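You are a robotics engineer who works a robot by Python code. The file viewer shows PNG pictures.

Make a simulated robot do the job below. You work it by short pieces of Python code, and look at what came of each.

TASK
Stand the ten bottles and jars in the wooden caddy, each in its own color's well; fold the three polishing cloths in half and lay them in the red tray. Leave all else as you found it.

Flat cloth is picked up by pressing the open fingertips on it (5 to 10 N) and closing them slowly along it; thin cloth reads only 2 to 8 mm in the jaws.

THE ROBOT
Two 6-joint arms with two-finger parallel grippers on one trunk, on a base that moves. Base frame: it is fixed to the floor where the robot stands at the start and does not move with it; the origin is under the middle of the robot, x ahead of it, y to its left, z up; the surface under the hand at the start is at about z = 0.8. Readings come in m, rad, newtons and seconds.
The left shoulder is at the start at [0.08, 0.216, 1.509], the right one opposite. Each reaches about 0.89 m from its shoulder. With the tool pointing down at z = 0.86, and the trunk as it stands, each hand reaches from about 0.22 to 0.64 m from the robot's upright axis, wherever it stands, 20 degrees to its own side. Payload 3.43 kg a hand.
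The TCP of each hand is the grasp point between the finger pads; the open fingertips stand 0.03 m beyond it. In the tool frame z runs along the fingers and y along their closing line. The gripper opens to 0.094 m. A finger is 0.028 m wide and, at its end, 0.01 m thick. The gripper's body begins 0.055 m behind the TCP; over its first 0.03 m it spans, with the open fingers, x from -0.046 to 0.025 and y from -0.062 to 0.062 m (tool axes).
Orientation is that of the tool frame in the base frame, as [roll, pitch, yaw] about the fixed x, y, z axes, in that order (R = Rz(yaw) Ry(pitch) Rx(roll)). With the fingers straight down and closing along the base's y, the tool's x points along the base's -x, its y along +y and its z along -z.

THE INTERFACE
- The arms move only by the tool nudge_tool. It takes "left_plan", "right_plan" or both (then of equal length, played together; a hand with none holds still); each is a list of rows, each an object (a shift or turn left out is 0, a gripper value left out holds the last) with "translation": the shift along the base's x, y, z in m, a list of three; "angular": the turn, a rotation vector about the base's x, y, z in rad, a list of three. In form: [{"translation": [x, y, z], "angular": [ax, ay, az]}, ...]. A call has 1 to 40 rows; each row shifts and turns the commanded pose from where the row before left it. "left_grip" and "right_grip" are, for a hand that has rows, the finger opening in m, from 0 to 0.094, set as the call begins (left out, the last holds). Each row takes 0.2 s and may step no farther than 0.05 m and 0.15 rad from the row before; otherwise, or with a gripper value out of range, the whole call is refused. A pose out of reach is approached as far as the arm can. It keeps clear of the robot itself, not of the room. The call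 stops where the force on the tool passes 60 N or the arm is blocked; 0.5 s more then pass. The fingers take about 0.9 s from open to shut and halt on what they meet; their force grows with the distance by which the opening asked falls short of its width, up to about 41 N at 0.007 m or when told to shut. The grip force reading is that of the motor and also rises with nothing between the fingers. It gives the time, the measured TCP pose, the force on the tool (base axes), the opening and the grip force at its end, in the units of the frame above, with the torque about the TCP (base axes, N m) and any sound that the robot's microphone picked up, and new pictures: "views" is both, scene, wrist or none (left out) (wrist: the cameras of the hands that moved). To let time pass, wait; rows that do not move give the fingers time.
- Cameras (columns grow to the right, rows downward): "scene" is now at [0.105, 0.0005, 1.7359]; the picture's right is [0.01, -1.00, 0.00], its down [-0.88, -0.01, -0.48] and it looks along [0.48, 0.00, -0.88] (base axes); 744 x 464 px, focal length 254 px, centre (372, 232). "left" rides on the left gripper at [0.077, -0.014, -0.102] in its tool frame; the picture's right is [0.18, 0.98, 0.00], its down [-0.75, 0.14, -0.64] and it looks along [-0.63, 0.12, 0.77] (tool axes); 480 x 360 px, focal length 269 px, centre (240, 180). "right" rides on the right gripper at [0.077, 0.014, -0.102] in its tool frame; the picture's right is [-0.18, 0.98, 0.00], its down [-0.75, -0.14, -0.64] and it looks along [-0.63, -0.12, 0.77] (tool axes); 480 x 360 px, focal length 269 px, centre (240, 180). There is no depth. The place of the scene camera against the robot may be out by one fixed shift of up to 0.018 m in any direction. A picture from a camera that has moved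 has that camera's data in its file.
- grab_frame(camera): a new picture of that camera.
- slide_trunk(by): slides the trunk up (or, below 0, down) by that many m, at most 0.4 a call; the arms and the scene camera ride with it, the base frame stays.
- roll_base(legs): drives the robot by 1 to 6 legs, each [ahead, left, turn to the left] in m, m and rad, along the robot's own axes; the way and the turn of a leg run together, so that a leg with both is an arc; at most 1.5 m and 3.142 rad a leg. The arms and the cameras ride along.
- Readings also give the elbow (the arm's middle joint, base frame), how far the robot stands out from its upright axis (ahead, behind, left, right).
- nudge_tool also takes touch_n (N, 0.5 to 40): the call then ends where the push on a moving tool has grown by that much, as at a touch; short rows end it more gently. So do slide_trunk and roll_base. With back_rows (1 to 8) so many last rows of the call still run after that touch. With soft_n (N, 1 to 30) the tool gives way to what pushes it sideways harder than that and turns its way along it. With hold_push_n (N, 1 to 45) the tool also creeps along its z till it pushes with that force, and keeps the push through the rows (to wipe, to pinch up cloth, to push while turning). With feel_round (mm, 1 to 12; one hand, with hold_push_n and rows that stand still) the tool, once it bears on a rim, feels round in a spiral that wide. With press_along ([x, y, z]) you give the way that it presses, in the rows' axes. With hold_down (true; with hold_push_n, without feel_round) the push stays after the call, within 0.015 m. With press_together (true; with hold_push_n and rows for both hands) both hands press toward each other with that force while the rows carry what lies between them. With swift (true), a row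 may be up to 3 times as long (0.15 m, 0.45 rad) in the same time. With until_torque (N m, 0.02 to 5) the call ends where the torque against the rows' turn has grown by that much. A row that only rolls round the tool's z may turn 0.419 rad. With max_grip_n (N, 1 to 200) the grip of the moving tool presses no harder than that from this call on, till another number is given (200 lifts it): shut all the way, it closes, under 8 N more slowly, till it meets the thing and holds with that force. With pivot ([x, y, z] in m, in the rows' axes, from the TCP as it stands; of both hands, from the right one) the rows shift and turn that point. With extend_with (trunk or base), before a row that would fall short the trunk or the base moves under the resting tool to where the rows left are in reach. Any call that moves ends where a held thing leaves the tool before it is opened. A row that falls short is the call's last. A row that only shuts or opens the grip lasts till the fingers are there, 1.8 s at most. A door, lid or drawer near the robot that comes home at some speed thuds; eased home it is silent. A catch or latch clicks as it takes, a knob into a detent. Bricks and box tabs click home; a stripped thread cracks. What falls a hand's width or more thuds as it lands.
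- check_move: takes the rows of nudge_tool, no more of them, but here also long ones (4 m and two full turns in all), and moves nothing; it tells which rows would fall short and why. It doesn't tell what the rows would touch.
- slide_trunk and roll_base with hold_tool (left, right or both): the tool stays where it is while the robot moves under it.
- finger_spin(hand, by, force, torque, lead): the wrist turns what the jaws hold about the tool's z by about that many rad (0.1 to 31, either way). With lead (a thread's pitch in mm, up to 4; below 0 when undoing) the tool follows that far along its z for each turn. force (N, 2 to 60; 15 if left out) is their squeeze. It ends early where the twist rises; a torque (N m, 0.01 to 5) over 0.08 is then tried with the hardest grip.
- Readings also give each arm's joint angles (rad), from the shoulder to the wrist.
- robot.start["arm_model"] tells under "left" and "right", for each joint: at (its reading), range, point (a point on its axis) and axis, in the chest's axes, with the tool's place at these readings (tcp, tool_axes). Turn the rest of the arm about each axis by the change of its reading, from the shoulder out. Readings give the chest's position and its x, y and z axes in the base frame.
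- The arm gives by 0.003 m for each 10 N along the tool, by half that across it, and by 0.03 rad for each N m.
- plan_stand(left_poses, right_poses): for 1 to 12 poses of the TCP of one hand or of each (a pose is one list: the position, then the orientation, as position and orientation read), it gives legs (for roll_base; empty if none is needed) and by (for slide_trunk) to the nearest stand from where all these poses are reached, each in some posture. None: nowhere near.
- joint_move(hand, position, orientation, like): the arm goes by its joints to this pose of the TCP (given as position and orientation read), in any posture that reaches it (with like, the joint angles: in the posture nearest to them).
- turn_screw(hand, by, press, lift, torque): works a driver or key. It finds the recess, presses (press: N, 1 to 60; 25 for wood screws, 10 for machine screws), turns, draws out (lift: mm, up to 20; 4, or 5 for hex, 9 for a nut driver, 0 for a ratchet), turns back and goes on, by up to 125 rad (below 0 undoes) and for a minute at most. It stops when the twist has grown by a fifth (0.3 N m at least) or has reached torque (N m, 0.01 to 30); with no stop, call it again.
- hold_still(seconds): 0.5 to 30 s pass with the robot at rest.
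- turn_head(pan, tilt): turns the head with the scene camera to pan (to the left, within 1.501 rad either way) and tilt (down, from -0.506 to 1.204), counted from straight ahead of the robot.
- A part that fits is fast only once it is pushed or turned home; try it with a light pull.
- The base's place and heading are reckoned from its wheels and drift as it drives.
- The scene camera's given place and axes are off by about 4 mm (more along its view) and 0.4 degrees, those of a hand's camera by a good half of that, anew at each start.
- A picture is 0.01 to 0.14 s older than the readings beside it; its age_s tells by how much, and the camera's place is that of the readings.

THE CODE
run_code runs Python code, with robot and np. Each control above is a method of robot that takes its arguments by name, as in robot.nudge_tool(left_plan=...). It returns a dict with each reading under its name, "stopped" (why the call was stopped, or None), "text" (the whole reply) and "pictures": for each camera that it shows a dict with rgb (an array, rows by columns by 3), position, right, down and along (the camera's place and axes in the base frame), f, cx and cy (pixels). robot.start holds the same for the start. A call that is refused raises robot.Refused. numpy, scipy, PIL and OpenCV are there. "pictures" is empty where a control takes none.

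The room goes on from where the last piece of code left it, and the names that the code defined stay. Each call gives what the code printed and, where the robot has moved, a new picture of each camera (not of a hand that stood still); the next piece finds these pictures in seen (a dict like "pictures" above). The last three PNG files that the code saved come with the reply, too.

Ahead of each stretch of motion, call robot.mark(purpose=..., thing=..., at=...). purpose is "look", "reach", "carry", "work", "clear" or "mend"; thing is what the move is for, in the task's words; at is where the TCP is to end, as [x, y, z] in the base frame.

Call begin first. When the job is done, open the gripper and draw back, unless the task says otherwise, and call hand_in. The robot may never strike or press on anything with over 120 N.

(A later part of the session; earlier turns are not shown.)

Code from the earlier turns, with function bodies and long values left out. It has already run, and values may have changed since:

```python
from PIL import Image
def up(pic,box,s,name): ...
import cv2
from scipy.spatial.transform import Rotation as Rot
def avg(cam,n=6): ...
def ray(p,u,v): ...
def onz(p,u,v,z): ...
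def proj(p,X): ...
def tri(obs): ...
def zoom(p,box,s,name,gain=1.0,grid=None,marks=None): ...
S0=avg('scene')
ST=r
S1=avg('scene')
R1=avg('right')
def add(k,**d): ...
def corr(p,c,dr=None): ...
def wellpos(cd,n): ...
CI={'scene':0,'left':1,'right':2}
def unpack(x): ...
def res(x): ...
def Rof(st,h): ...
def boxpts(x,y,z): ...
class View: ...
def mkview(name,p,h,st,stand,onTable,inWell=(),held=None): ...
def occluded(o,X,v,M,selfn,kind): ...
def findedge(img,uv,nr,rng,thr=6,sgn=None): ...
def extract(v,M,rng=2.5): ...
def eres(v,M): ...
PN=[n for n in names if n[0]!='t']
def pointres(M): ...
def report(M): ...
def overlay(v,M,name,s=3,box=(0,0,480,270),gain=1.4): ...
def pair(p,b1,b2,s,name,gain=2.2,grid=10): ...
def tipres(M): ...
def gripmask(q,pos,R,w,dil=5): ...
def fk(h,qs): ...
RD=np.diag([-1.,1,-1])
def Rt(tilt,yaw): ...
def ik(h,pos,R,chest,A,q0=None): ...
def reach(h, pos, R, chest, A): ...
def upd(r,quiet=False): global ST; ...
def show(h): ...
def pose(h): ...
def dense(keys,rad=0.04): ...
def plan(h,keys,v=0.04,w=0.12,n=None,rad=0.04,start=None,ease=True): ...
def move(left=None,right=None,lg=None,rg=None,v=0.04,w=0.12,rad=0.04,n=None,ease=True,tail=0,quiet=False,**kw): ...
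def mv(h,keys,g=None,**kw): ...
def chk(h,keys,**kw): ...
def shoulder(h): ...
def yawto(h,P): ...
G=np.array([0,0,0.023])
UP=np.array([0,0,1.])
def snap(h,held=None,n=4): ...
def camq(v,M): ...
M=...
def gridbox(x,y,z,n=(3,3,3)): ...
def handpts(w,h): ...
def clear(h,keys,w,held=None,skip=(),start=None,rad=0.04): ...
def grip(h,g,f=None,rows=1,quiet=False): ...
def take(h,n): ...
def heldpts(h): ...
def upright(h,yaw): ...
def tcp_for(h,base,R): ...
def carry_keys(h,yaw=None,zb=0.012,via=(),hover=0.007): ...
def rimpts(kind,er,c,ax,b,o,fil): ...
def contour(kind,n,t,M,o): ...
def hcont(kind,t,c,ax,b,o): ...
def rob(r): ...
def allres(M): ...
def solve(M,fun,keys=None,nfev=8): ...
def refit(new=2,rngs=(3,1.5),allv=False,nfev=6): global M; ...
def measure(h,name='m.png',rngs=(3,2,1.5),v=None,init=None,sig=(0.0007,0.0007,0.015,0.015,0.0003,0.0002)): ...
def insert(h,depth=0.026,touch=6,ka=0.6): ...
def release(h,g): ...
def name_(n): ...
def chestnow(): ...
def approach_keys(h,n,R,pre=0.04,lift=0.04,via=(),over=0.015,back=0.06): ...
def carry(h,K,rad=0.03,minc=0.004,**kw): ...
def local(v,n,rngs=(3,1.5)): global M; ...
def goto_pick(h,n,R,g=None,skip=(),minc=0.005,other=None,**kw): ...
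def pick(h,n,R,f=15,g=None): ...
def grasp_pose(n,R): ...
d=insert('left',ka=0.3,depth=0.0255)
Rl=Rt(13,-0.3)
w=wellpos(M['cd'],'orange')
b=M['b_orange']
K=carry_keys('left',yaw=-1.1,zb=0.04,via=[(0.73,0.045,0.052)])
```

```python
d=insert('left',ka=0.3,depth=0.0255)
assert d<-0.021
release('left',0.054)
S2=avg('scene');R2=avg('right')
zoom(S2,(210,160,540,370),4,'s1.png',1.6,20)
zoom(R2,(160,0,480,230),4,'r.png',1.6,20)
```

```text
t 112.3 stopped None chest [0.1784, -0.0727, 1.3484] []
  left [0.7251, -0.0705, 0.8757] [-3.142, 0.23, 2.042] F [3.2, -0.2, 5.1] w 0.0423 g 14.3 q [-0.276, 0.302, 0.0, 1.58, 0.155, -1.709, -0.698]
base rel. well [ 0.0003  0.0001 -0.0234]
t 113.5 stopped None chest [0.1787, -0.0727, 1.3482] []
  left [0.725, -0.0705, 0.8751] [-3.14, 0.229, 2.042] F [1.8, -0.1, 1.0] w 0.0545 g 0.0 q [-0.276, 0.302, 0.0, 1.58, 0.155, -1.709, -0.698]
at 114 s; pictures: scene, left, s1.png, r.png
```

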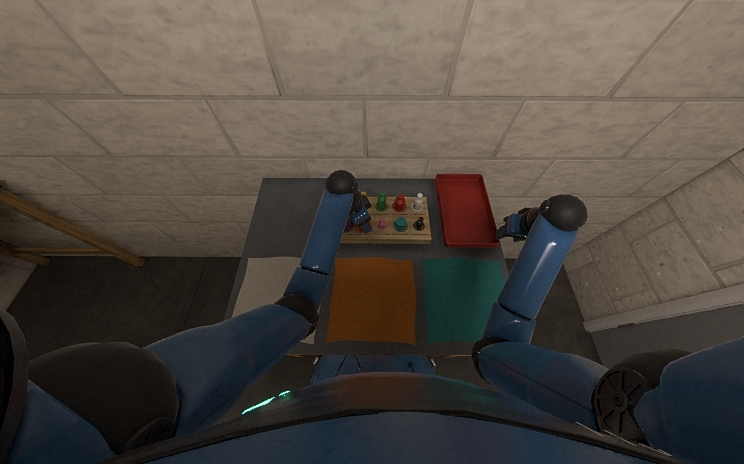

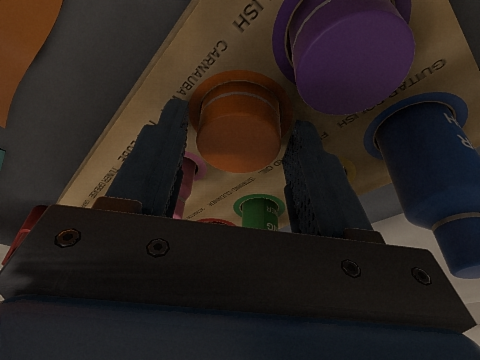

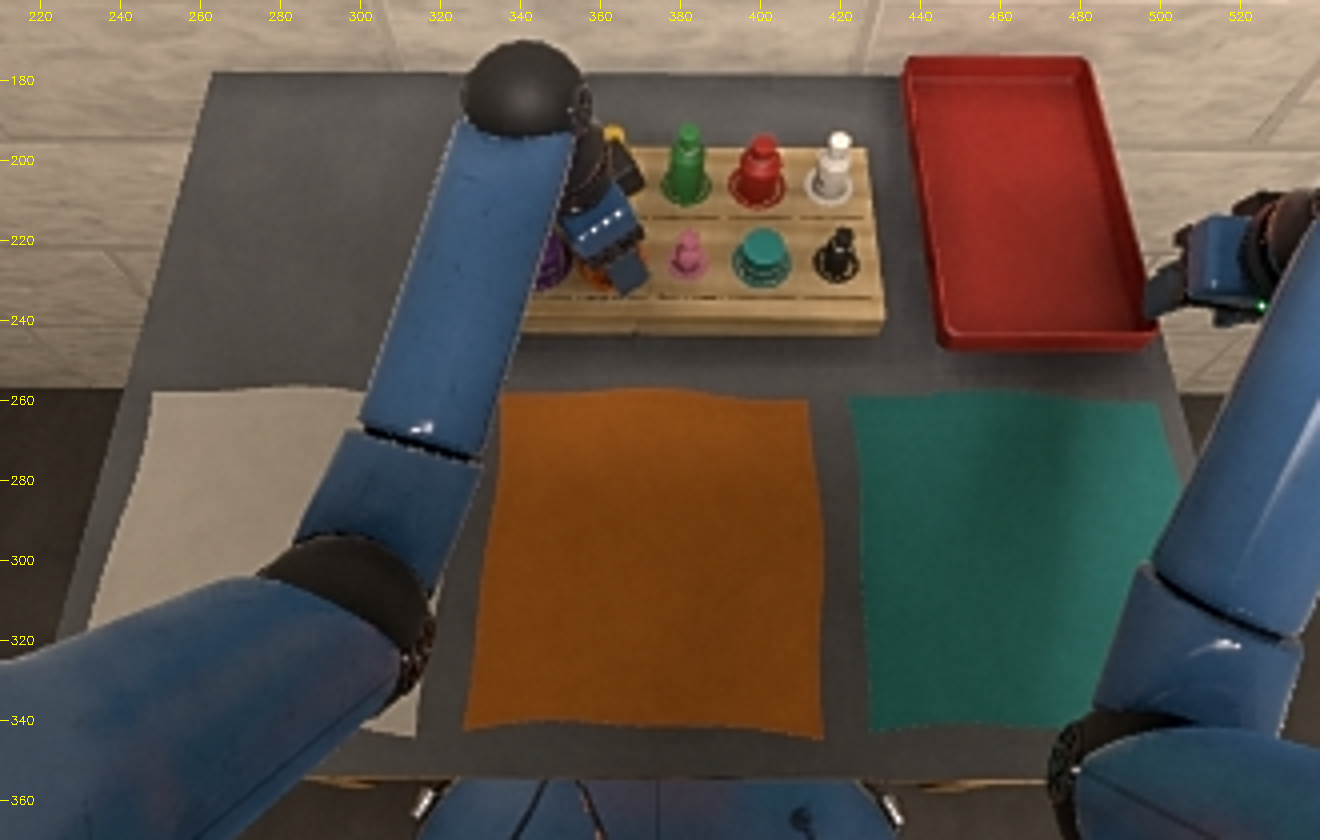

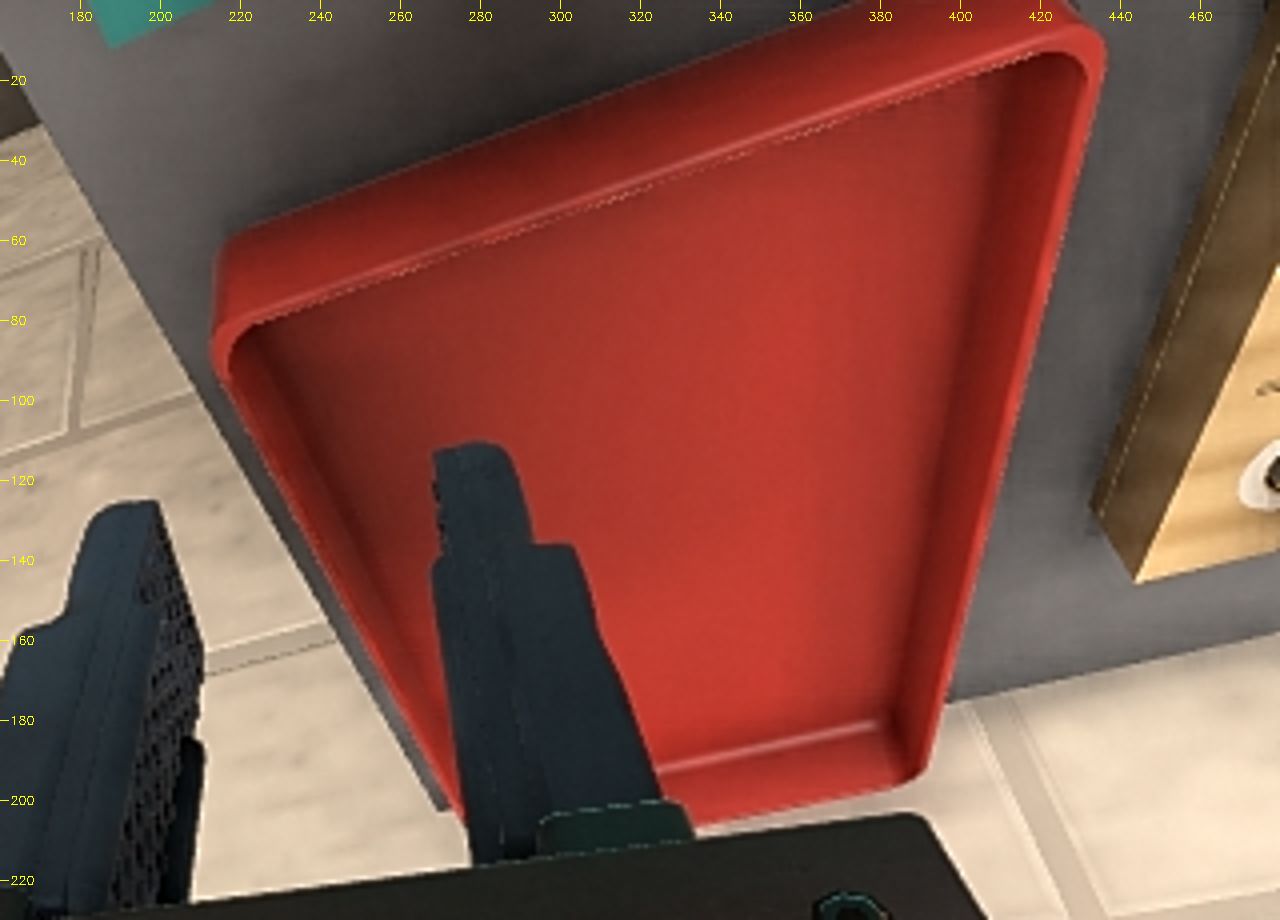

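```python
TH=-0.086;Rtab=Rot.from_euler('z',TH).as_matrix()
def T(X): return np.asarray(X,float)@Rtab      # base -> table frame
def B(X): return np.asarray(X,float)@Rtab.T    # table -> base frame
def cq(p,c): return corr(p,M['C'][CI[c]])
qS=cq(S2,'scene');qR=cq(R2,'right');qR1=cq(R1,'right')
for n,ob in dict(NL=[(qS,445,243),(qR,434,9.5),(qR1,229.5,52)],NR=[(qS,499.5,243),(qR,214,84),(qR1,91.5,83.5)],FL=[(qS,436.3,174.5),(qR,390,195)]).items():
    X,e=tri(ob);print(n,T(X),e)
def topdown(p,c,name,z=0.802,a=(0.28,1.02),b=(-0.52,0.42),res=0.0008,gain=1.6,save=True):
    q=cq(p,c);A=np.arange(a[1],a[0],-res);Bb=np.arange(b[1],b[0],-res);aa,bb=np.meshgrid(A,Bb,indexing='ij')
    uv=proj(q,B(np.stack([aa,bb,0*aa+z],-1)))-0.5
    im=cv2.remap(np.asarray(p['rgb'],np.float32),uv[...,0].astype(np.float32),uv[...,1].astype(np.float32),cv2.INTER_CUBIC)
    if not save: return im,aa,bb
    im=np.clip(im*gain,0,255).astype(np.uint8)
    for x in np.arange(np.ceil(a[0]*20)/20,a[1],0.05):
        y=int((a[1]-x)/res);cv2.putText(im,'%.2f'%x,(2,y+4),0,0.4,(255,255,0),1)
        for yy in np.arange(np.ceil(b[0]*20)/20,b[1],0.05): cv2.drawMarker(im,(int((b[1]-yy)/res),y),(255,255,0),cv2.MARKER_CROSS,5,1)
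    for yy in np.arange(np.ceil(b[0]*20)/20,b[1],0.05): cv2.putText(im,'%.2f'%yy,(int((b[1]-yy)/res)-16,12),0,0.4,(255,255,0),1)
    Image.fromarray(im).save(name)
topdown(S2,'scene','s1.png')
topdown(S2,'scene','s2.png',z=0.828,a=(0.62,1.02),b=(-0.52,-0.15),res=0.0005)
for n in PN: print(n,T(M['p_'+n]))
print('chest',T(ST['chest position']),'shoulders',T(shoulder('left')),T(shoulder('right')))
```

```text
NL [ 0.6704 -0.2808  0.8289] [array([0.6, 0. ]), array([ 1.5, -3.9]), array([1., 2.])]
NR [ 0.6698 -0.4533  0.8329] [array([-0.1, -0.1]), array([-0.6,  0.9]), array([ 0.3, -0.7])]
FL [ 0.9547 -0.2828  0.8352] [array([ 0., -0.]), array([ 0. , -0.1])]
bNR [ 0.6807 -0.2346  0.8015]
cFL [0.8488 0.0855 0.8348]
cFR [ 0.8501 -0.2349  0.8348]
cNL [0.6783 0.0839 0.8348]
cNR [ 0.6798 -0.2348  0.8348]
g_oFL [0.625  0.0772 0.8014]
g_oFR [ 0.6216 -0.1728  0.8014]
g_oNL [0.3744 0.0829 0.8014]
g_oNR [ 0.3705 -0.1659  0.8013]
g_tFL [ 0.6257 -0.2063  0.8014]
g_tFR [ 0.6214 -0.4552  0.8013]
g_tNL [ 0.3752 -0.1985  0.8013]
g_tNR [ 0.3718 -0.4475  0.8014]
g_tabFL [0.9604 0.3837 0.8014]
g_wFL [0.6246 0.3584 0.8014]
g_wFR [0.6207 0.1091 0.8029]
g_wNL [0.376  0.3648 0.8014]
g_wNR [0.3689 0.1158 0.8013]
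chest [ 0.1843 -0.0571  1.3482] shoulders [0.2647 0.1582 1.3482] [ 0.263  -0.273   1.3482]
at 114 s; pictures: s1.png, s2.png
```

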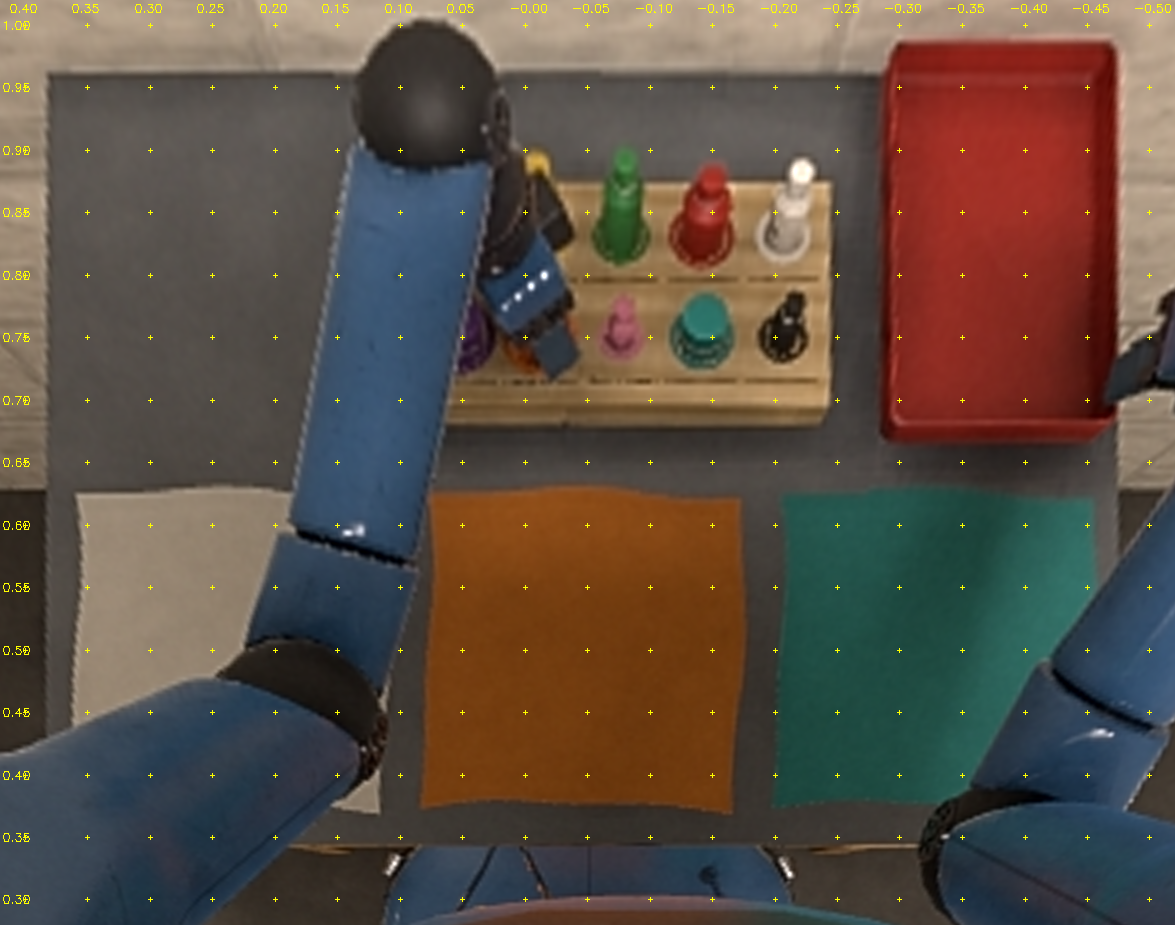

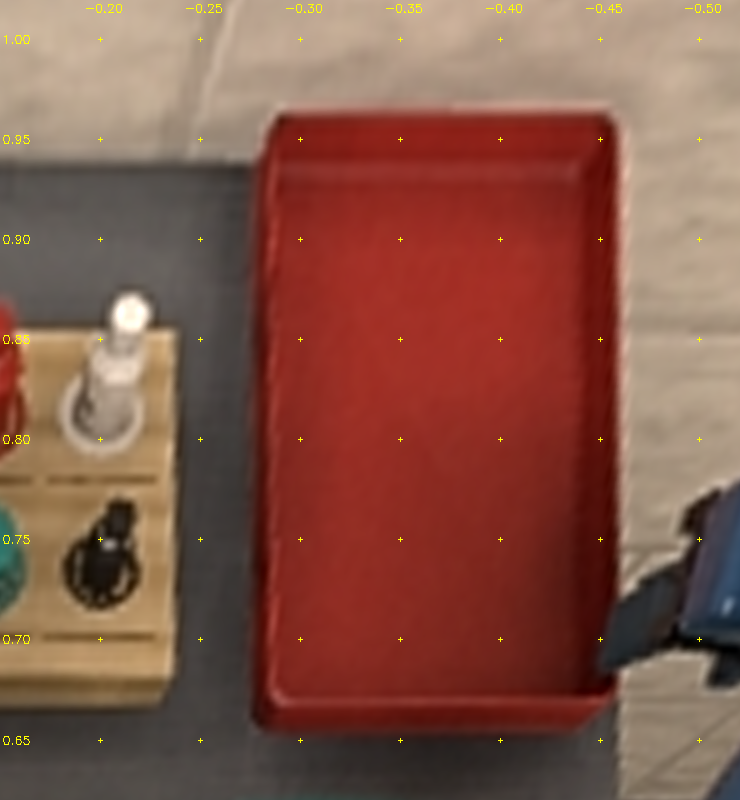

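```python
for u in (150,200,230,520,550): 
    col=S2['rgb'][240:275,u].sum(1);k=np.argmax(col[:-1]-col[1:]);print('wall foot',u,240+k+1,T(onz(qS,u,240+k+1,0)))
q0=corr(S0,M['C'][0],M['dr'])
for n,(u,v) in dict(legR_in=(445,334),legR_in2=(447.5,326),legL_in=(327.5,321.5),legL_out=(321.5,321.5),legL_in2=(329.5,315)).items(): print(n,T(onz(q0,u,v,0)))
print('side wall',T(onz(qS,563,259,0)),T(onz(qS,585,332,0)))
def Rlean(yaw,la=0,lb=0):
    # table-frame tool rotation: yaw about z (0 = camera toward robot), then wrist leaned by la deg toward -a and lb deg toward +b
    return Rot.from_rotvec(np.radians([-lb,-la,0])).as_matrix()@Rot.from_euler('z',yaw).as_matrix()@RD
def arm(h,pos,R,st):
    A=Rot.from_euler('z',st[2]).as_matrix();ch=np.array([st[0],st[1],st[3]]);S_=ch+A@[0.0796,0.2156 if h=='left' else -0.2156,0];W=pos-0.205*R[:,2]
    m=reach(h,pos,R,ch,A);d=W-S_;r=np.hypot(d[0],d[1]);D=min(np.linalg.norm(d),0.684);L1,L2=0.3643,0.3198
    e=np.arccos(np.clip((D*D-L1*L1-L2*L2)/(2*L1*L2),-1,1));t1=np.arctan2(r,-d[2])-np.arctan2(L2*np.sin(e),L1+L2*np.cos(e))
    E=S_+L1*np.array([np.sin(t1)*d[0]/r,np.sin(t1)*d[1]/r,-np.cos(t1)]);t=np.linspace(0,1,10)[:,None]
    sp=[np.c_[S_+(E-S_)*t,np.full(10,0.058)],np.c_[E+(W-E)*t,np.full(10,0.045)],np.c_[W+(pos-0.11*R[:,2]-W)*t[::3],np.full(4,0.045)]]
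    sp.append(np.array([np.r_[pos+R@[-0.01,y,-0.085],0.04] for y in(-0.03,0,0.03)]+[np.r_[pos+R@[0.08,0,-0.11],0.032],np.r_[pos,0.025]]))
    return m,np.vstack(sp),E,W
def both(pl,Rl_,pr,Rr_,st):
    ml,sl,El,Wl=arm('left',pl,Rl_,st);mr,sr,Er,Wr=arm('right',pr,Rr_,st)
    gap=(np.linalg.norm(sl[:,None,:3]-sr[None,:,:3],axis=-1)-sl[:,None,3]-sr[None,:,3]).min()
    return dict(reach=min(ml[0],mr[0]),wrist=min(ml[1],mr[1]),elb=min(ml[2],mr[2]),gap=gap,amax=(sl[:,0]+sl[:,3]).max(),zel=min(El[2],Er[2]))
def fmt(d): return {k:round(float(x),3) for k,x in d.items()}
def tcp(tip,R): return np.array(tip,float)-0.03*R[:,2]
SP=0.18
for st in [(0.165,-0.12,-0.44,1.348),(0.165,-0.15,-0.44,1.348),(0.165,-0.15,-0.35,1.348),(0.165,-0.18,-0.52,1.348)]:
  for yl in (0,-np.pi):
    print(st,yl)
    for b_,z_ in ((-0.46,0.95),(-0.44,0.90),(-0.335,0.812)):
        Rl_=Rlean(yl,12,15);Rr_=Rlean(0,25,5)
        print('   ',b_,fmt(both(tcp([0.8125+SP/2,b_,z_],Rl_),Rl_,tcp([0.8125-SP/2,b_,z_],Rr_),Rr_,st)))
```

```text
wall foot 150 257 [0.9681 1.4377 0.    ]
wall foot 200 257 [0.97   1.1048 0.    ]
wall foot 230 257 [0.9712 0.9049 0.    ]
wall foot 520 242 [ 1.0951 -1.0625  0.    ]
wall foot 550 248 [ 1.0506 -1.2544  0.    ]
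legR_in [ 0.374  -0.4209  0.    ]
legR_in2 [ 0.4242 -0.439   0.    ]
legL_in [0.3775 0.3358 0.    ]
legL_out [0.3738 0.3746 0.    ]
legL_in2 [0.4191 0.3301 0.    ]
side wall [ 0.9701 -1.3141  0.    ] [ 0.5137 -1.2782  0.    ]
(0.165, -0.12, -0.44, 1.348) 0
    -0.46 {'reach': -0.024, 'wrist': 0.0, 'elb': 0.0, 'gap': 0.041, 'amax': 0.929, 'zel': 1.038}
    -0.44 {'reach': -0.026, 'wrist': 0.0, 'elb': 0.0, 'gap': 0.041, 'amax': 0.929, 'zel': 1.028}
    -0.335 {'reach': -0.005, 'wrist': 0.0, 'elb': 0.0, 'gap': 0.041, 'amax': 0.929, 'zel': 1.02}
(0.165, -0.12, -0.44, 1.348) -3.141592653589793
    -0.46 {'reach': -0.024, 'wrist': 0.0, 'elb': 0.0, 'gap': 0.095, 'amax': 0.984, 'zel': 1.038}
    -0.44 {'reach': -0.026, 'wrist': 0.0, 'elb': 0.0, 'gap': 0.095, 'amax': 0.984, 'zel': 1.028}
    -0.335 {'reach': -0.005, 'wrist': 0.0, 'elb': 0.0, 'gap': 0.087, 'amax': 0.984, 'zel': 1.02}
(0.165, -0.15, -0.44, 1.348) 0
    -0.46 {'reach': -0.006, 'wrist': 0.0, 'elb': 0.0, 'gap': 0.041, 'amax': 0.929, 'zel': 1.036}
    -0.44 {'reach': -0.009, 'wrist': 0.0, 'elb': 0.0, 'gap': 0.041, 'amax': 0.929, 'zel': 1.027}
    -0.335 {'reach': 0.009, 'wrist': 0.734, 'elb': 1.233, 'gap': 0.041, 'amax': 0.929, 'zel': 1.022}
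(0.165, -0.15, -0.44, 1.348) -3.141592653589793
    -0.46 {'reach': -0.006, 'wrist': 0.0, 'elb': 0.0, 'gap': 0.09, 'amax': 0.984, 'zel': 1.036}
    -0.44 {'reach': -0.009, 'wrist': 0.0, 'elb': 0.0, 'gap': 0.09, 'amax': 0.984, 'zel': 1.027}
    -0.335 {'reach': 0.009, 'wrist': 0.734, 'elb': 1.233, 'gap': 0.07, 'amax': 0.984, 'zel': 1.022}
(0.165, -0.15, -0.35, 1.348) 0
    -0.46 {'reach': -0.026, 'wrist': 0.0, 'elb': 0.0, 'gap': 0.041, 'amax': 0.929, 'zel': 1.027}
    -0.44 {'reach': -0.028, 'wrist': 0.0, 'elb': 0.0, 'gap': 0.041, 'amax': 0.929, 'zel': 1.018}
    -0.335 {'reach': -0.009, 'wrist': 0.0, 'elb': 0.0, 'gap': 0.041, 'amax': 0.929, 'zel': 1.013}
(0.165, -0.15, -0.35, 1.348) -3.141592653589793
    -0.46 {'reach': -0.026, 'wrist': 0.0, 'elb': 0.0, 'gap': 0.09, 'amax': 0.984, 'zel': 1.027}
    -0.44 {'reach': -0.028, 'wrist': 0.0, 'elb': 0.0, 'gap': 0.09, 'amax': 0.984, 'zel': 1.018}
    -0.335 {'reach': -0.009, 'wrist': 0.0, 'elb': 0.0, 'gap': 0.082, 'amax': 0.984, 'zel': 1.013}
(0.165, -0.18, -0.52, 1.348) 0
    -0.46 {'reach': 0.029, 'wrist': 0.383, 'elb': 0.98, 'gap': 0.041, 'amax': 0.929, 'zel': 1.044}
    -0.44 {'reach': 0.025, 'wrist': 0.515, 'elb': 1.069, 'gap': 0.041, 'amax': 0.929, 'zel': 1.035}
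    -0.335 {'reach': 0.036, 'wrist': 0.764, 'elb': 1.341, 'gap': 0.041, 'amax': 0.929, 'zel': 1.034}
(0.165, -0.18, -0.52, 1.348) -3.141592653589793
    -0.46 {'reach': 0.029, 'wrist': 0.383, 'elb': 0.98, 'gap': 0.075, 'amax': 0.984, 'zel': 1.044}
    -0.44 {'reach': 0.025, 'wrist': 0.515, 'elb': 1.069, 'gap': 0.075, 'amax': 0.984, 'zel': 1.035}
    -0.335 {'reach': 0.036, 'wrist': 0.764, 'elb': 1.341, 'gap': 0.051, 'amax': 0.984, 'zel': 1.034}
at 114 s; pictures: none, as the robot has not moved
```

```python
def fake(keysL,keysR,st):
    # check poses given in the table frame for a stand st=(a,b,heading,zs) by moving them into today's stand
    ch,A=chestnow();As=Rot.from_euler('z',st[2]).as_matrix();c=np.array([st[0],st[1],st[3]]);a={}
    for h,K in(('left',keysL),('right',keysR)):
        P,R=pose(h);rows=[]
        for p,Rk in K:
            p2=ch+A@As.T@(p-c);R2=A@As.T@Rk;rows.append({'translation':(p2-P).tolist(),'angular':Rot.from_matrix(R2@R.T).as_rotvec().tolist()});P,R=p2,R2
        a[h+'_plan']=rows
    print([fmt(both(*l,*r_,st)) for l,r_ in zip(keysL,keysR)])
    return robot.check_move(**a)['text']
def pairpose(c,yaw,lean=0,sl=0.10,sr=0.09):
    # c: middle of fold line at fingertip height (table frame); yaw: robot heading it is square to; wrists lean toward the robot
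    Z=Rot.from_euler('z',yaw).as_matrix();R=Z@Rlean(-np.pi/2,lean,0);c=np.array(c,float)
    return (tcp(c+Z@[0,sl,0],R),R),(tcp(c-Z@[0,sr,0],R),R)
st0=(0.1843,-0.0571,-0.004,1.458)
mid=((np.array([0.58,0.25,1.08]),Rlean(-1.2,10,0)),(np.array([0.58,-0.1,1.06]),Rlean(-0.8,10,0)))
seq=[mid,pairpose([0.497,0.237,0.87],0),pairpose([0.497,0.237,0.80],0),pairpose([0.497,0.237,0.95],0,8)]
print(fake([s[0] for s in seq],[s[1] for s in seq],st0))
stE=(0.53,-0.75,np.pi/2,1.458);H=np.pi/2
mid=((np.array([0.35,-0.33,1.0]),Rlean(H-1.2,0,-10)),(np.array([0.7,-0.33,1.0]),Rlean(H-0.8,0,-10)))
seq=[mid,pairpose([0.497,-0.328,0.80],H),pairpose([0.497,-0.328,0.95],H,5),pairpose([0.8125,-0.30,0.95],H,5),pairpose([0.8125,-0.30,0.9],H,10),pairpose([0.8125,-0.405,0.81],H,25)]
print(fake([s[0] for s in seq],[s[1] for s in seq],stE))
seq=[((np.array([0.35,-0.15,0.9]),Rlean(H-1.2,0,-10)),(np.array([0.7,-0.15,0.9]),Rlean(H-0.8,0,-10))),pairpose([0.497,-0.045,0.85],H),pairpose([0.497,-0.045,0.80],H)]
print(fake([s[0] for s in seq],[s[1] for s in seq],(0.53,-0.74,H,1.25)))
```

```text
[{'reach': 0.3, 'wrist': -0.136, 'elb': 0.249, 'gap': 0.19, 'amax': 0.636, 'zel': 1.095}, {'reach': 0.088, 'wrist': 0.288, 'elb': 0.672, 'gap': 0.031, 'amax': 0.567, 'zel': 1.095}, {'reach': 0.044, 'wrist': 0.507, 'elb': 0.905, 'gap': 0.031, 'amax': 0.567, 'zel': 1.094}, {'reach': 0.143, 'wrist': 0.151, 'elb': 0.392, 'gap': 0.031, 'amax': 0.551, 'zel': 1.096}]
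left hand would fall short: row 1, 2 (row 1: joint 5 at its end (1 is at the shoulder); short by 0.112 m and 0.105 rad; another posture of the arm reaches the last pose; with extend_with the robot looks for a place from which the rows are in reach)
right hand would fall short: row 1, 2, 3, 4 (row 1: joint 5 at its end (1 is at the shoulder); short by 0.119 m and 0.244 rad; no clear posture reaches the last pose from here; it does with the base -0.071 m ahead and 0.071 to the left and the trunk moved by 0.15; with extend_with the robot looks for a place from which the rows are in reach)
[{'reach': 0.283, 'wrist': 0.148, 'elb': 0.448, 'gap': 0.203, 'amax': 0.41, 'zel': 1.094}, {'reach': 0.117, 'wrist': 0.511, 'elb': 1.073, 'gap': 0.031, 'amax': 0.447, 'zel': 1.096}, {'reach': 0.233, 'wrist': 0.121, 'elb': 0.563, 'gap': 0.031, 'amax': 0.447, 'zel': 1.095}, {'reach': 0.087, 'wrist': 0.139, 'elb': 0.721, 'gap': 0.031, 'amax': 0.763, 'zel': 1.101}, {'reach': 0.073, 'wrist': 0.37, 'elb': 0.798, 'gap': 0.031, 'amax': 0.763, 'zel': 1.097}, {'reach': 0.071, 'wrist': 0.763, 'elb': 0.805, 'gap': 0.031, 'amax': 0.763, 'zel': 1.103}]
left hand would fall short: row 6 (row 6: the arm would meet the robot's body; short by 0.083 m and 0.157 rad; no clear posture reaches the last pose from here; it does with the base -0.071 m ahead and -0.071 to the left; it does with the tool turned by [-0.471, 0.035, -0.227] rad about the base axes; with extend_with the robot looks for a place from which the rows are in reach)
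right hand would fall short: row 6 (row 6: the arm would meet the robot's body; short by 0.033 m and 0.052 rad; the last pose is in reach with the trunk moved by 0.1 m; with extend_with the robot looks for a place from which the rows are in reach)
[{'reach': 0.185, 'wrist': -0.021, 'elb': 0.835, 'gap': 0.203, 'amax': 0.41, 'zel': 0.944}, {'reach': 0.028, 'wrist': 0.205, 'elb': 1.645, 'gap': 0.031, 'amax': 0.447, 'zel': 1.048}, {'reach': 0.013, 'wrist': 0.352, 'elb': 1.782, 'gap': 0.031, 'amax': 0.447, 'zel': 1.045}]
left hand would fall short: row 1 (row 1: joint 5 at its end (1 is at the shoulder); short by 0.008 m and 0.017 rad; another posture of the arm reaches the last pose; with extend_with the robot looks for a place from which the rows are in reach)
right hand would fall short: row 1 (row 1: joint 5 at its end (1 is at the shoulder); short by 0.073 m and 0.209 rad; another posture of the arm reaches the last pose; with extend_with the robot looks for a place from which the rows are in reach)
at 114 s; pictures: scene
```

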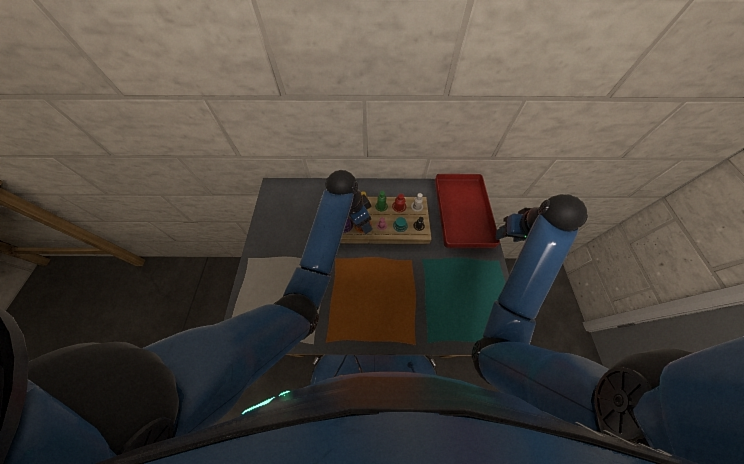

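```python
def fake(keysL,keysR,st,verbose=False):
    ch,A=chestnow();As=Rot.from_euler('z',st[2]).as_matrix();c=np.array([st[0],st[1],st[3]]);a={}
    for h,K in(('left',keysL),('right',keysR)):
        P,R=pose(h);rows=[]
        sg=1 if h=='left' else -1
        K2=[(ch+A@[0.52,sg*0.16,-0.47],A@Rlean(-0.9,0,0))]+[(ch+A@As.T@(p-c),A@As.T@Rk) for p,Rk in K]
        for p2,R2 in K2:
            rows.append({'translation':(p2-P).tolist(),'angular':Rot.from_matrix(R2@R.T).as_rotvec().tolist()});P,R=p2,R2
        a[h+'_plan']=rows
    if verbose: print([fmt(both(*l,*r_,st)) for l,r_ in zip(keysL,keysR)])
    return robot.check_move(**a)['text'].replace('; with extend_with the robot looks for a place from which the rows are in reach','')
def fk2(seq,st,**k): return fake([s[0] for s in seq],[s[1] for s in seq],st,**k)
for st in [(0.1843,-0.0571,-0.004,1.458),(0.10,-0.0571,0,1.458),(0.1843,0.0,0,1.458),(0.10,0.0,0,1.458)]:
    print(st,fk2([pairpose([0.497,0.237,0.87],0),pairpose([0.497,0.237,0.80],0),pairpose([0.497,0.237,0.95],0,5)],st))
for st in [(0.53,-0.75,H,1.458),(0.56,-0.75,H,1.458),(0.53,-0.80,H,1.43),(0.56,-0.80,H,1.43),(0.53,-0.77,H-0.2,1.45)]:
  for ln in (10,20):
    print(st,ln,fk2([pairpose([0.497,-0.328,0.80],H),pairpose([0.497,-0.328,0.95],H,5),pairpose([0.8125,-0.30,0.95],H,5),pairpose([0.8125,-0.30,0.9],H,5),pairpose([0.8125,-0.405,0.81],H,ln)],st))
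```

```text
(0.1843, -0.0571, -0.004, 1.458) right hand would fall short: row 2, 3, 4 (row 2: the arm would meet the robot's body; short by 0.04 m and 0.07 rad; no clear posture reaches the last pose from here; it does with the base 0.0 m ahead and 0.1 to the left and the trunk moved by 0.15)
(0.1, -0.0571, 0, 1.458) every row is in reach
(0.1843, 0.0, 0, 1.458) right hand would fall short: row 3, 4 (row 3: the arm would meet the robot's body; short by 0.065 m and 0.0 rad; no clear posture reaches the last pose from here; it does with the base 0.0 m ahead and 0.1 to the left and the trunk moved by 0.15)
(0.1, 0.0, 0, 1.458) every row is in reach
(0.53, -0.75, 1.5707963267948966, 1.458) 10 left hand would fall short: row 6 (row 6: the arm would meet the robot's body; short by 0.04 m and 0.017 rad; no clear posture reaches the last pose from here; it does with the base -0.071 m ahead and -0.071 to the left; it does with the tool turned by [-0.262, 0.017, -0.052] rad about the base axes)
(0.53, -0.75, 1.5707963267948966, 1.458) 20 left hand would fall short: row 6 (row 6: the arm would meet the robot's body; short by 0.067 m and 0.122 rad; no clear posture reaches the last pose from here; it does with the base -0.071 m ahead and -0.071 to the left; it does with the tool turned by [-0.489, 0.052, -0.175] rad about the base axes)
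right hand would fall short: row 6 (row 6: the arm would meet the robot's body; short by 0.015 m and 0.035 rad; the last pose is in reach with the trunk moved by 0.05 m)
(0.56, -0.75, 1.5707963267948966, 1.458) 10 left hand would fall short: row 6 (row 6: the arm would meet the robot's body; short by 0.018 m and 0.017 rad; no clear posture reaches the last pose from here; it does with the base -0.071 m ahead and -0.071 to the left; it does with the tool turned by [0.017, 0.262, 0.0] rad about the base axes)
(0.56, -0.75, 1.5707963267948966, 1.458) 20 left hand would fall short: row 6 (row 6: the arm would meet the robot's body; short by 0.049 m and 0.087 rad; no clear posture reaches the last pose from here; it does with the base -0.1 m ahead and 0.0 to the left; it does with the tool turned by [-0.157, 0.192, -0.07] rad about the base axes)
right hand would fall short: row 6 (row 6: the arm would meet the robot's body; short by 0.02 m and 0.035 rad; the last pose is in reach with the trunk moved by 0.1 m)
(0.53, -0.8, 1.5707963267948966, 1.43) 10 every row is in reach
(0.53, -0.8, 1.5707963267948966, 1.43) 20 left hand would fall short: row 6 (row 6: the arm would meet the robot's body; short by 0.023 m and 0.035 rad; no clear posture reaches the last pose from here; it does with the base -0.071 m ahead and -0.071 to the left; it does with the tool turned by [0.017, 0.262, 0.0] rad about the base axes)
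(0.56, -0.8, 1.5707963267948966, 1.43) 10 every row is in reach
(0.56, -0.8, 1.5707963267948966, 1.43) 20 left hand would fall short: row 6 (row 6: the arm would meet the robot's body; short by 0.005 m and 0.0 rad; no clear posture reaches the last pose from here; it does with the base -0.071 m ahead and -0.071 to the left; it does with the tool turned by [0.017, 0.262, 0.0] rad about the base axes)
(0.53, -0.77, 1.3707963267948966, 1.45) 10 every row is in reach
(0.53, -0.77, 1.3707963267948966, 1.45) 20 every row is in reach
at 114 s; pictures: scene
```

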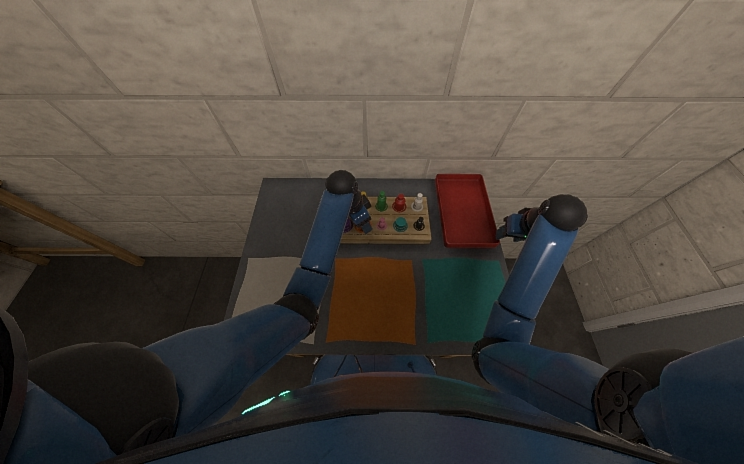

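```python
robot.mark(purpose="clear",thing="orange jar",at=(pose('left')[0]+0.11*UP).tolist())
upd(robot.slide_trunk(by=0.11));show('left');show('right')
robot.mark(purpose="reach",thing="white polishing cloth",at=B([0.497,0.337,0.83]).tolist())
upd(robot.roll_base(legs=[[-0.10,0.075,0.0]]));show('left');show('right')
print(ST['robot x, y, heading'],T(ST['chest position']),ST['chest axes'],ST['stands out'])
S3=avg('scene');topdown(S3,'scene','s1.png')
```

```text
t 115.4 stopped None chest [0.1786, -0.0727, 1.4584] []
  left [0.7246, -0.0706, 0.9848] [-3.14, 0.229, 2.042] F [1.4, -0.9, 0.2] w 0.0545 g 0.1 q [-0.278, 0.302, 0.0, 1.578, 0.155, -1.707, -0.698]
  right [0.6003, -0.4804, 1.0596] [3.14, 0.3, 2.892] F [0.3, 0.0, 0.8] w 0.0377 g 0.1 q [0.424, 0.086, 0.0, 2.108, 0.084, -1.901, -0.225]
t 117.4 stopped None chest [0.0838, 0.0085, 1.4585] []
  left [0.631, 0.0115, 0.9863] [-3.14, 0.23, 2.044] F [1.9, 0.6, 1.0] w 0.0545 g 0.1 q [-0.276, 0.304, 0.0, 1.578, 0.155, -1.709, -0.698]
  right [0.5068, -0.3982, 1.0611] [3.14, 0.304, 2.894] F [0.8, 0.3, 0.1] w 0.0377 g 0.0 q [0.424, 0.086, 0.0, 2.11, 0.084, -1.902, -0.225]
[0.0866, 0.0074, -0.088] [0.0828 0.0157 1.4585] [[0.9961, -0.0877, 0.001], [0.0877, 0.9961, -0.0006], [-0.001, 0.0007, 1.0]] [0.59, 0.39, 0.33, 0.42]
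at 117 s; pictures: scene, right, left, s1.png
```

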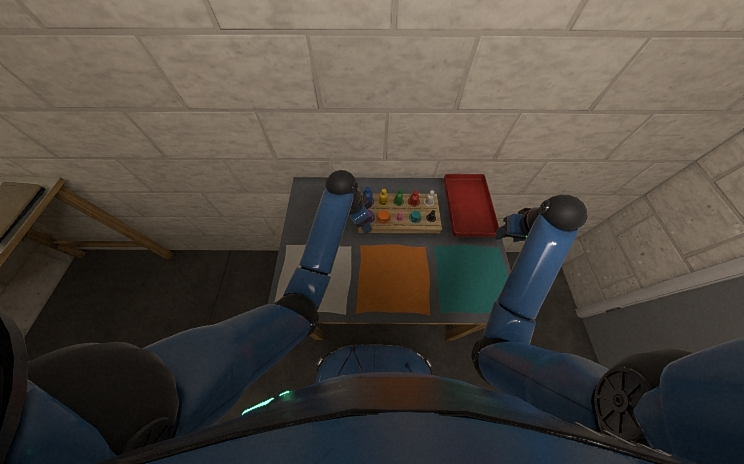

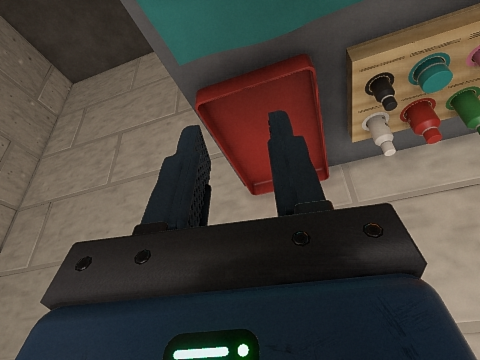

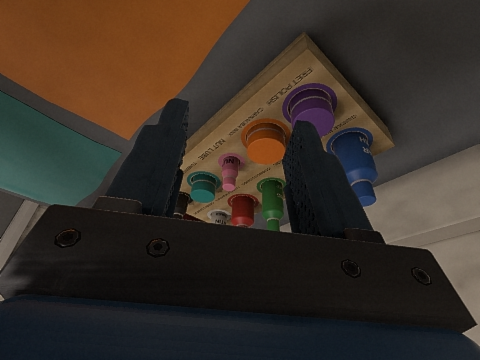

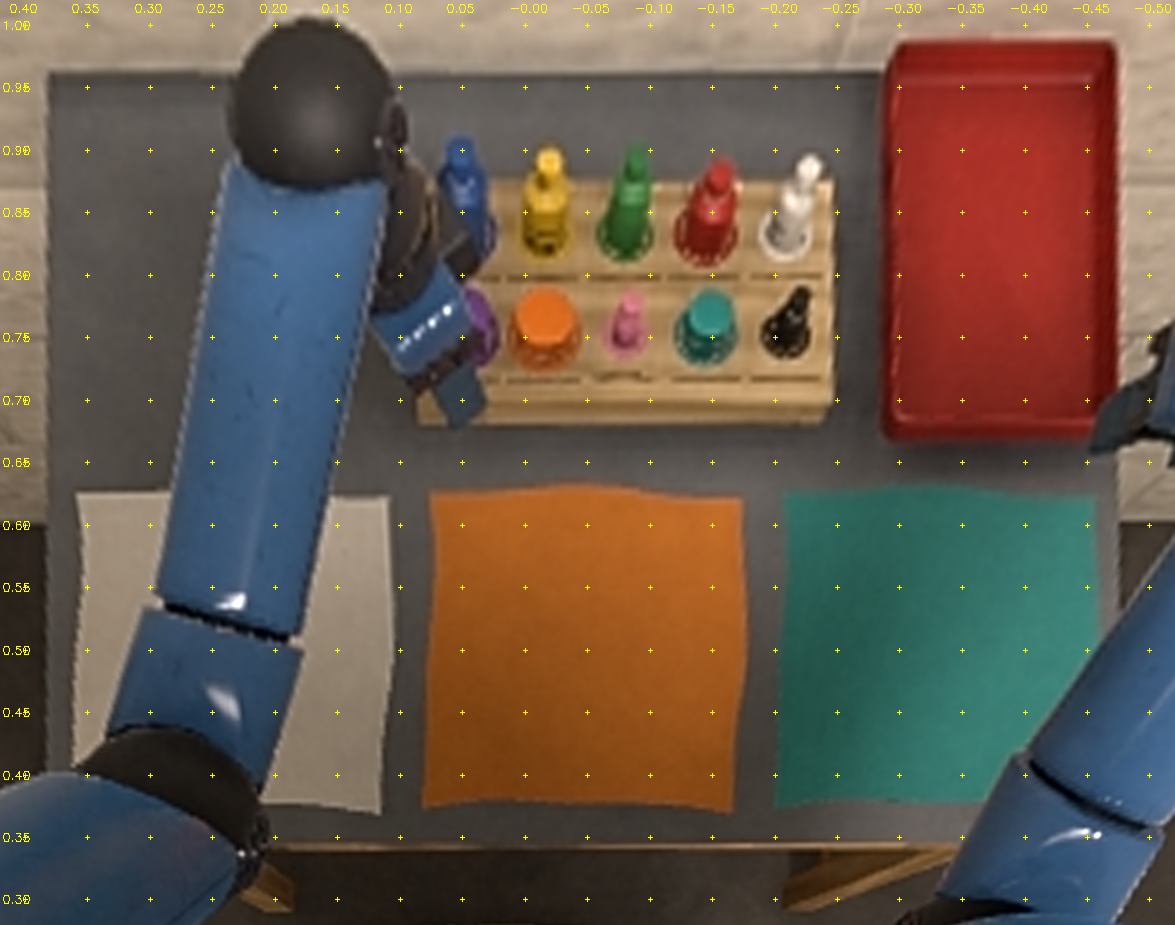

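```python
def outline(p,cam,seed,z=0.802,dr=None,a=(0.33,0.68),b=(-0.5,0.4),res=0.001,tol=None):
    q=corr(p,M['C'][CI[cam]],dr);A=np.arange(a[0],a[1],res);Bb=np.arange(b[0],b[1],res);aa,bb=np.meshgrid(A,Bb,indexing='ij')
    uv=proj(q,B(np.stack([aa,bb,0*aa+z],-1)))-0.5
    im=cv2.remap(np.asarray(p['rgb'],np.float32),uv[...,0].astype(np.float32),uv[...,1].astype(np.float32),cv2.INTER_LINEAR)
    r_,g_,b_=im[...,0],im[...,1],im[...,2];s=im.sum(-1)+1
    i,j=int((seed[0]-a[0])/res),int((seed[1]-b[0])/res)
    f={'white':r_,'orange':(r_-b_),'teal':(g_-r_)}[seed[2]];bg={'white':np.median(r_[int((0.65-a[0])/res),j-50:j+50]),'orange':3,'teal':0}[seed[2]]
    m=(f>(f[i,j]+bg)/2).astype(np.uint8);n,lab=cv2.connectedComponents(m);return lab==lab[i,j],A,Bb
for p,dr_ in ((S0,M['dr']),(S1,None),(S3,None)):
    m,A,Bb=outline(p,'scene',(0.55,0.14,'white'),dr=dr_)
    print([ (b_,round(A[m[:,k]].min(),3),round(A[m[:,k]].max(),3)) for b_ in (0.125,0.145,0.19,0.24,0.29,0.335,0.35) for k in [np.argmin(abs(Bb-b_))] if m[:,k].any()])
    k=np.argmin(abs(A-0.499));print(Bb[m[k]].min(),Bb[m[k]].max())
def toB(k): return (B(k[0]),Rtab@k[1])
def pair2(pl,pr,lean=0):
    # fingertip points (table frame) of the two hands -> base-frame poses, jaws closing across the line between them
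    pl=np.array(pl,float);pr=np.array(pr,float);d=pl-pr;yaw=np.arctan2(-d[0],d[1]);R=Rot.from_euler('z',yaw).as_matrix()@Rlean(-np.pi/2,lean,0)
    return toB((tcp(pl,R),R)),toB((tcp(pr,R),R))
def chk2(KL,KR,**kw):
    m=max(len(plan('left',KL,**kw)[0]),len(plan('right',KR,**kw)[0]))
    return m,robot.check_move(left_plan=plan('left',KL,n=m,**kw)[0],right_plan=plan('right',KR,n=m,**kw)[0])['text']
def gaps(KL,KR,**kw):
    m=max(len(plan('left',KL,**kw)[0]),len(plan('right',KR,**kw)[0]));_,PL,RL=plan('left',KL,n=m,**kw);_,PR,RR=plan('right',KR,n=m,**kw)
    ch,A=chestnow();st=(ch[0],ch[1],np.arctan2(A[1,0],A[0,0]),ch[2]);o=[both(PL[i],RL[i].as_matrix(),PR[i],RR[i].as_matrix(),st) for i in range(m+1)]
    return {k:round(float(min(x[k] for x in o)),3) for k in('reach','wrist','elb','gap')}
WL=np.array([0.501,0.334,0.802]);WR=np.array([0.498,0.144,0.802])
l1,r1=pair2(WL+0.07*UP,WR+0.07*UP);l2,r2=pair2(WL+0.015*UP,WR+0.015*UP)
KL=[(l1[0]+[0,0,0.0],l1[1]),l2];KR=[(r1[0]+[0,-0.03,0.01],r1[1],0.06),r2]
print(chk2(KL,KR),gaps(KL,KR),clear('left',KL,0.06))
```

```text
[(0.125, np.float64(0.372), np.float64(0.62)), (0.145, np.float64(0.374), np.float64(0.621)), (0.19, np.float64(0.378), np.float64(0.625)), (0.24, np.float64(0.379), np.float64(0.631)), (0.29, np.float64(0.382), np.float64(0.627)), (0.335, np.float64(0.379), np.float64(0.624)), (0.35, np.float64(0.377), np.float64(0.625))]
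0.10700000000000054 0.36000000000000076
[(0.125, np.float64(0.37), np.float64(0.62)), (0.145, np.float64(0.373), np.float64(0.62)), (0.19, np.float64(0.376), np.float64(0.626)), (0.24, np.float64(0.376), np.float64(0.631)), (0.29, np.float64(0.379), np.float64(0.627)), (0.335, np.float64(0.377), np.float64(0.442)), (0.35, np.float64(0.375), np.float64(0.422))]
0.10600000000000054 0.2920000000000007
[(0.125, np.float64(0.373), np.float64(0.622)), (0.145, np.float64(0.376), np.float64(0.622)), (0.19, np.float64(0.379), np.float64(0.446))]
0.10600000000000054 0.1760000000000006
(17, 'every row is in reach') {'reach': 0.054, 'wrist': 0.105, 'elb': 0.433, 'gap': 0.031} [(('finger', 'purple'), 0.1063), (('finger', 'caddy'), 0.1172), (('finger', 'orange'), 0.1296), (('finger', 'blue'), 0.1336)]
at 117 s; pictures: scene
```

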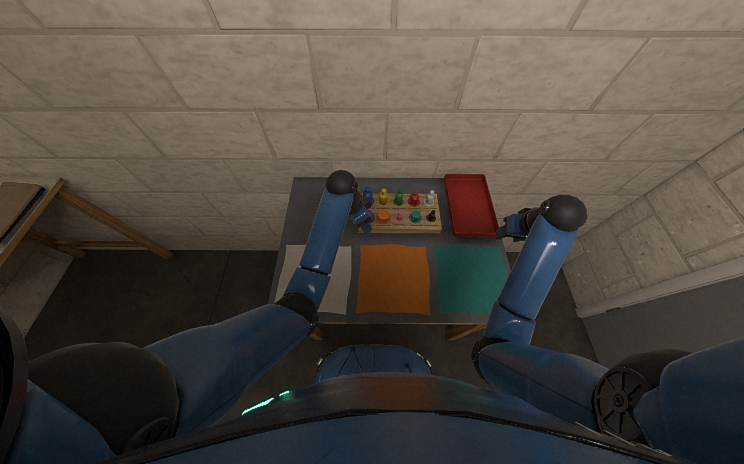

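```python
WL=np.array([0.502,0.334,0.802]);WR=np.array([0.4985,0.144,0.802])
l1,r1=pair2(WL+0.07*UP,WR+0.07*UP);l2,r2=pair2(WL+0.015*UP,WR+0.015*UP)
KL=[l1,l2];KR=[(r1[0]+[0,-0.03,0.01],r1[1],0.06),r2]
robot.mark(purpose="reach",thing="white polishing cloth",at=(l2[0]-0.015*UP).tolist())
move(left=KL,right=KR,lg=0.06,rg=0.06)
def tips():
    o={}
    for h in('left','right'): P,R=pose(h);o[h]=T(P+0.03*R[:,2])
    print('tips',o,'span',np.linalg.norm(o['left']-o['right']).round(4));return o
tips()
La=avg('left',3);Ra=avg('right',3)
```

```text
t 121.2 stopped None chest [0.0856, 0.0074, 1.4584] []
  left [0.5301, 0.289, 0.8463] [3.14, 0.0, 1.468] F [0.8, 0.1, 1.2] w 0.0604 g 0.0 q [0.298, 0.0, 0.0, 1.548, 0.0, -1.545, -1.885]
  right [0.5107, 0.0991, 0.8458] [3.138, -0.002, 1.464] F [-0.4, 0.6, 1.5] w 0.0597 g 0.0 q [-0.799, 0.391, 0.0, 1.021, 0.0, -1.408, 2.389]
tips {'left': array([0.5034, 0.3335, 0.8163]), 'right': array([0.5004, 0.1427, 0.8158])} span 0.1908
at 121 s; pictures: scene, right, left
```

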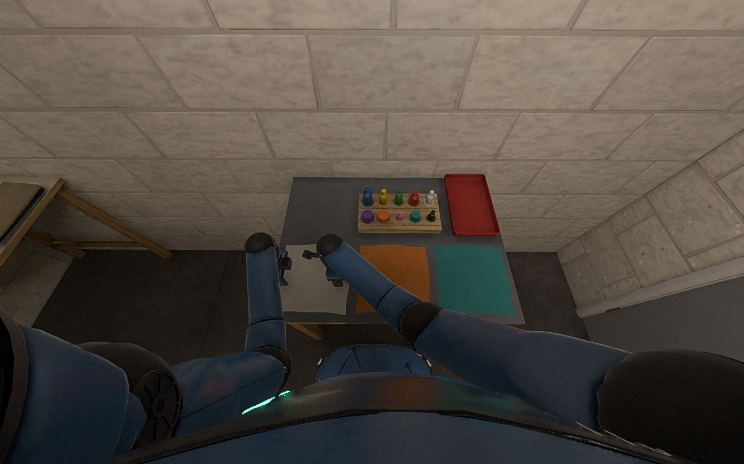

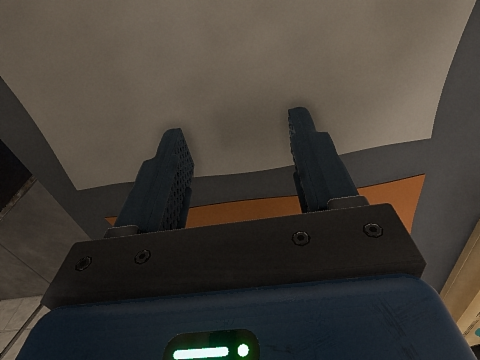

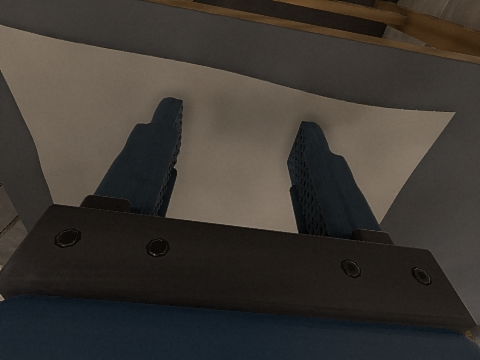

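```python
qa=cq(Ra,'right');qb=cq(La,'left')
for n,q,u,v in (('NR',qa,77,190),('FR',qa,431.5,138),('FL',qb,456,112),('nearedge_R',qa,20,108),('faredge_R',qa,462,35),('nearedge_L',qb,25,128),('faredge_L',qb,410,176)): print(n,T(onz(q,u,v,0.802)))
topdown(Ra,'right','r.png',a=(0.33,0.68),b=(0.05,0.42),res=0.0006);topdown(La,'left','l.png',a=(0.33,0.68),b=(0.05,0.42),res=0.0006)
```

```text
NR [0.3709 0.1157 0.802 ]
FR [0.6233 0.1088 0.802 ]
FL [0.6266 0.3601 0.802 ]
nearedge_R [0.3759 0.182  0.802 ]
faredge_R [0.6238 0.1705 0.802 ]
nearedge_L [0.3787 0.3084 0.802 ]
faredge_L [0.6273 0.312  0.802 ]
at 121 s; pictures: r.png, l.png
```

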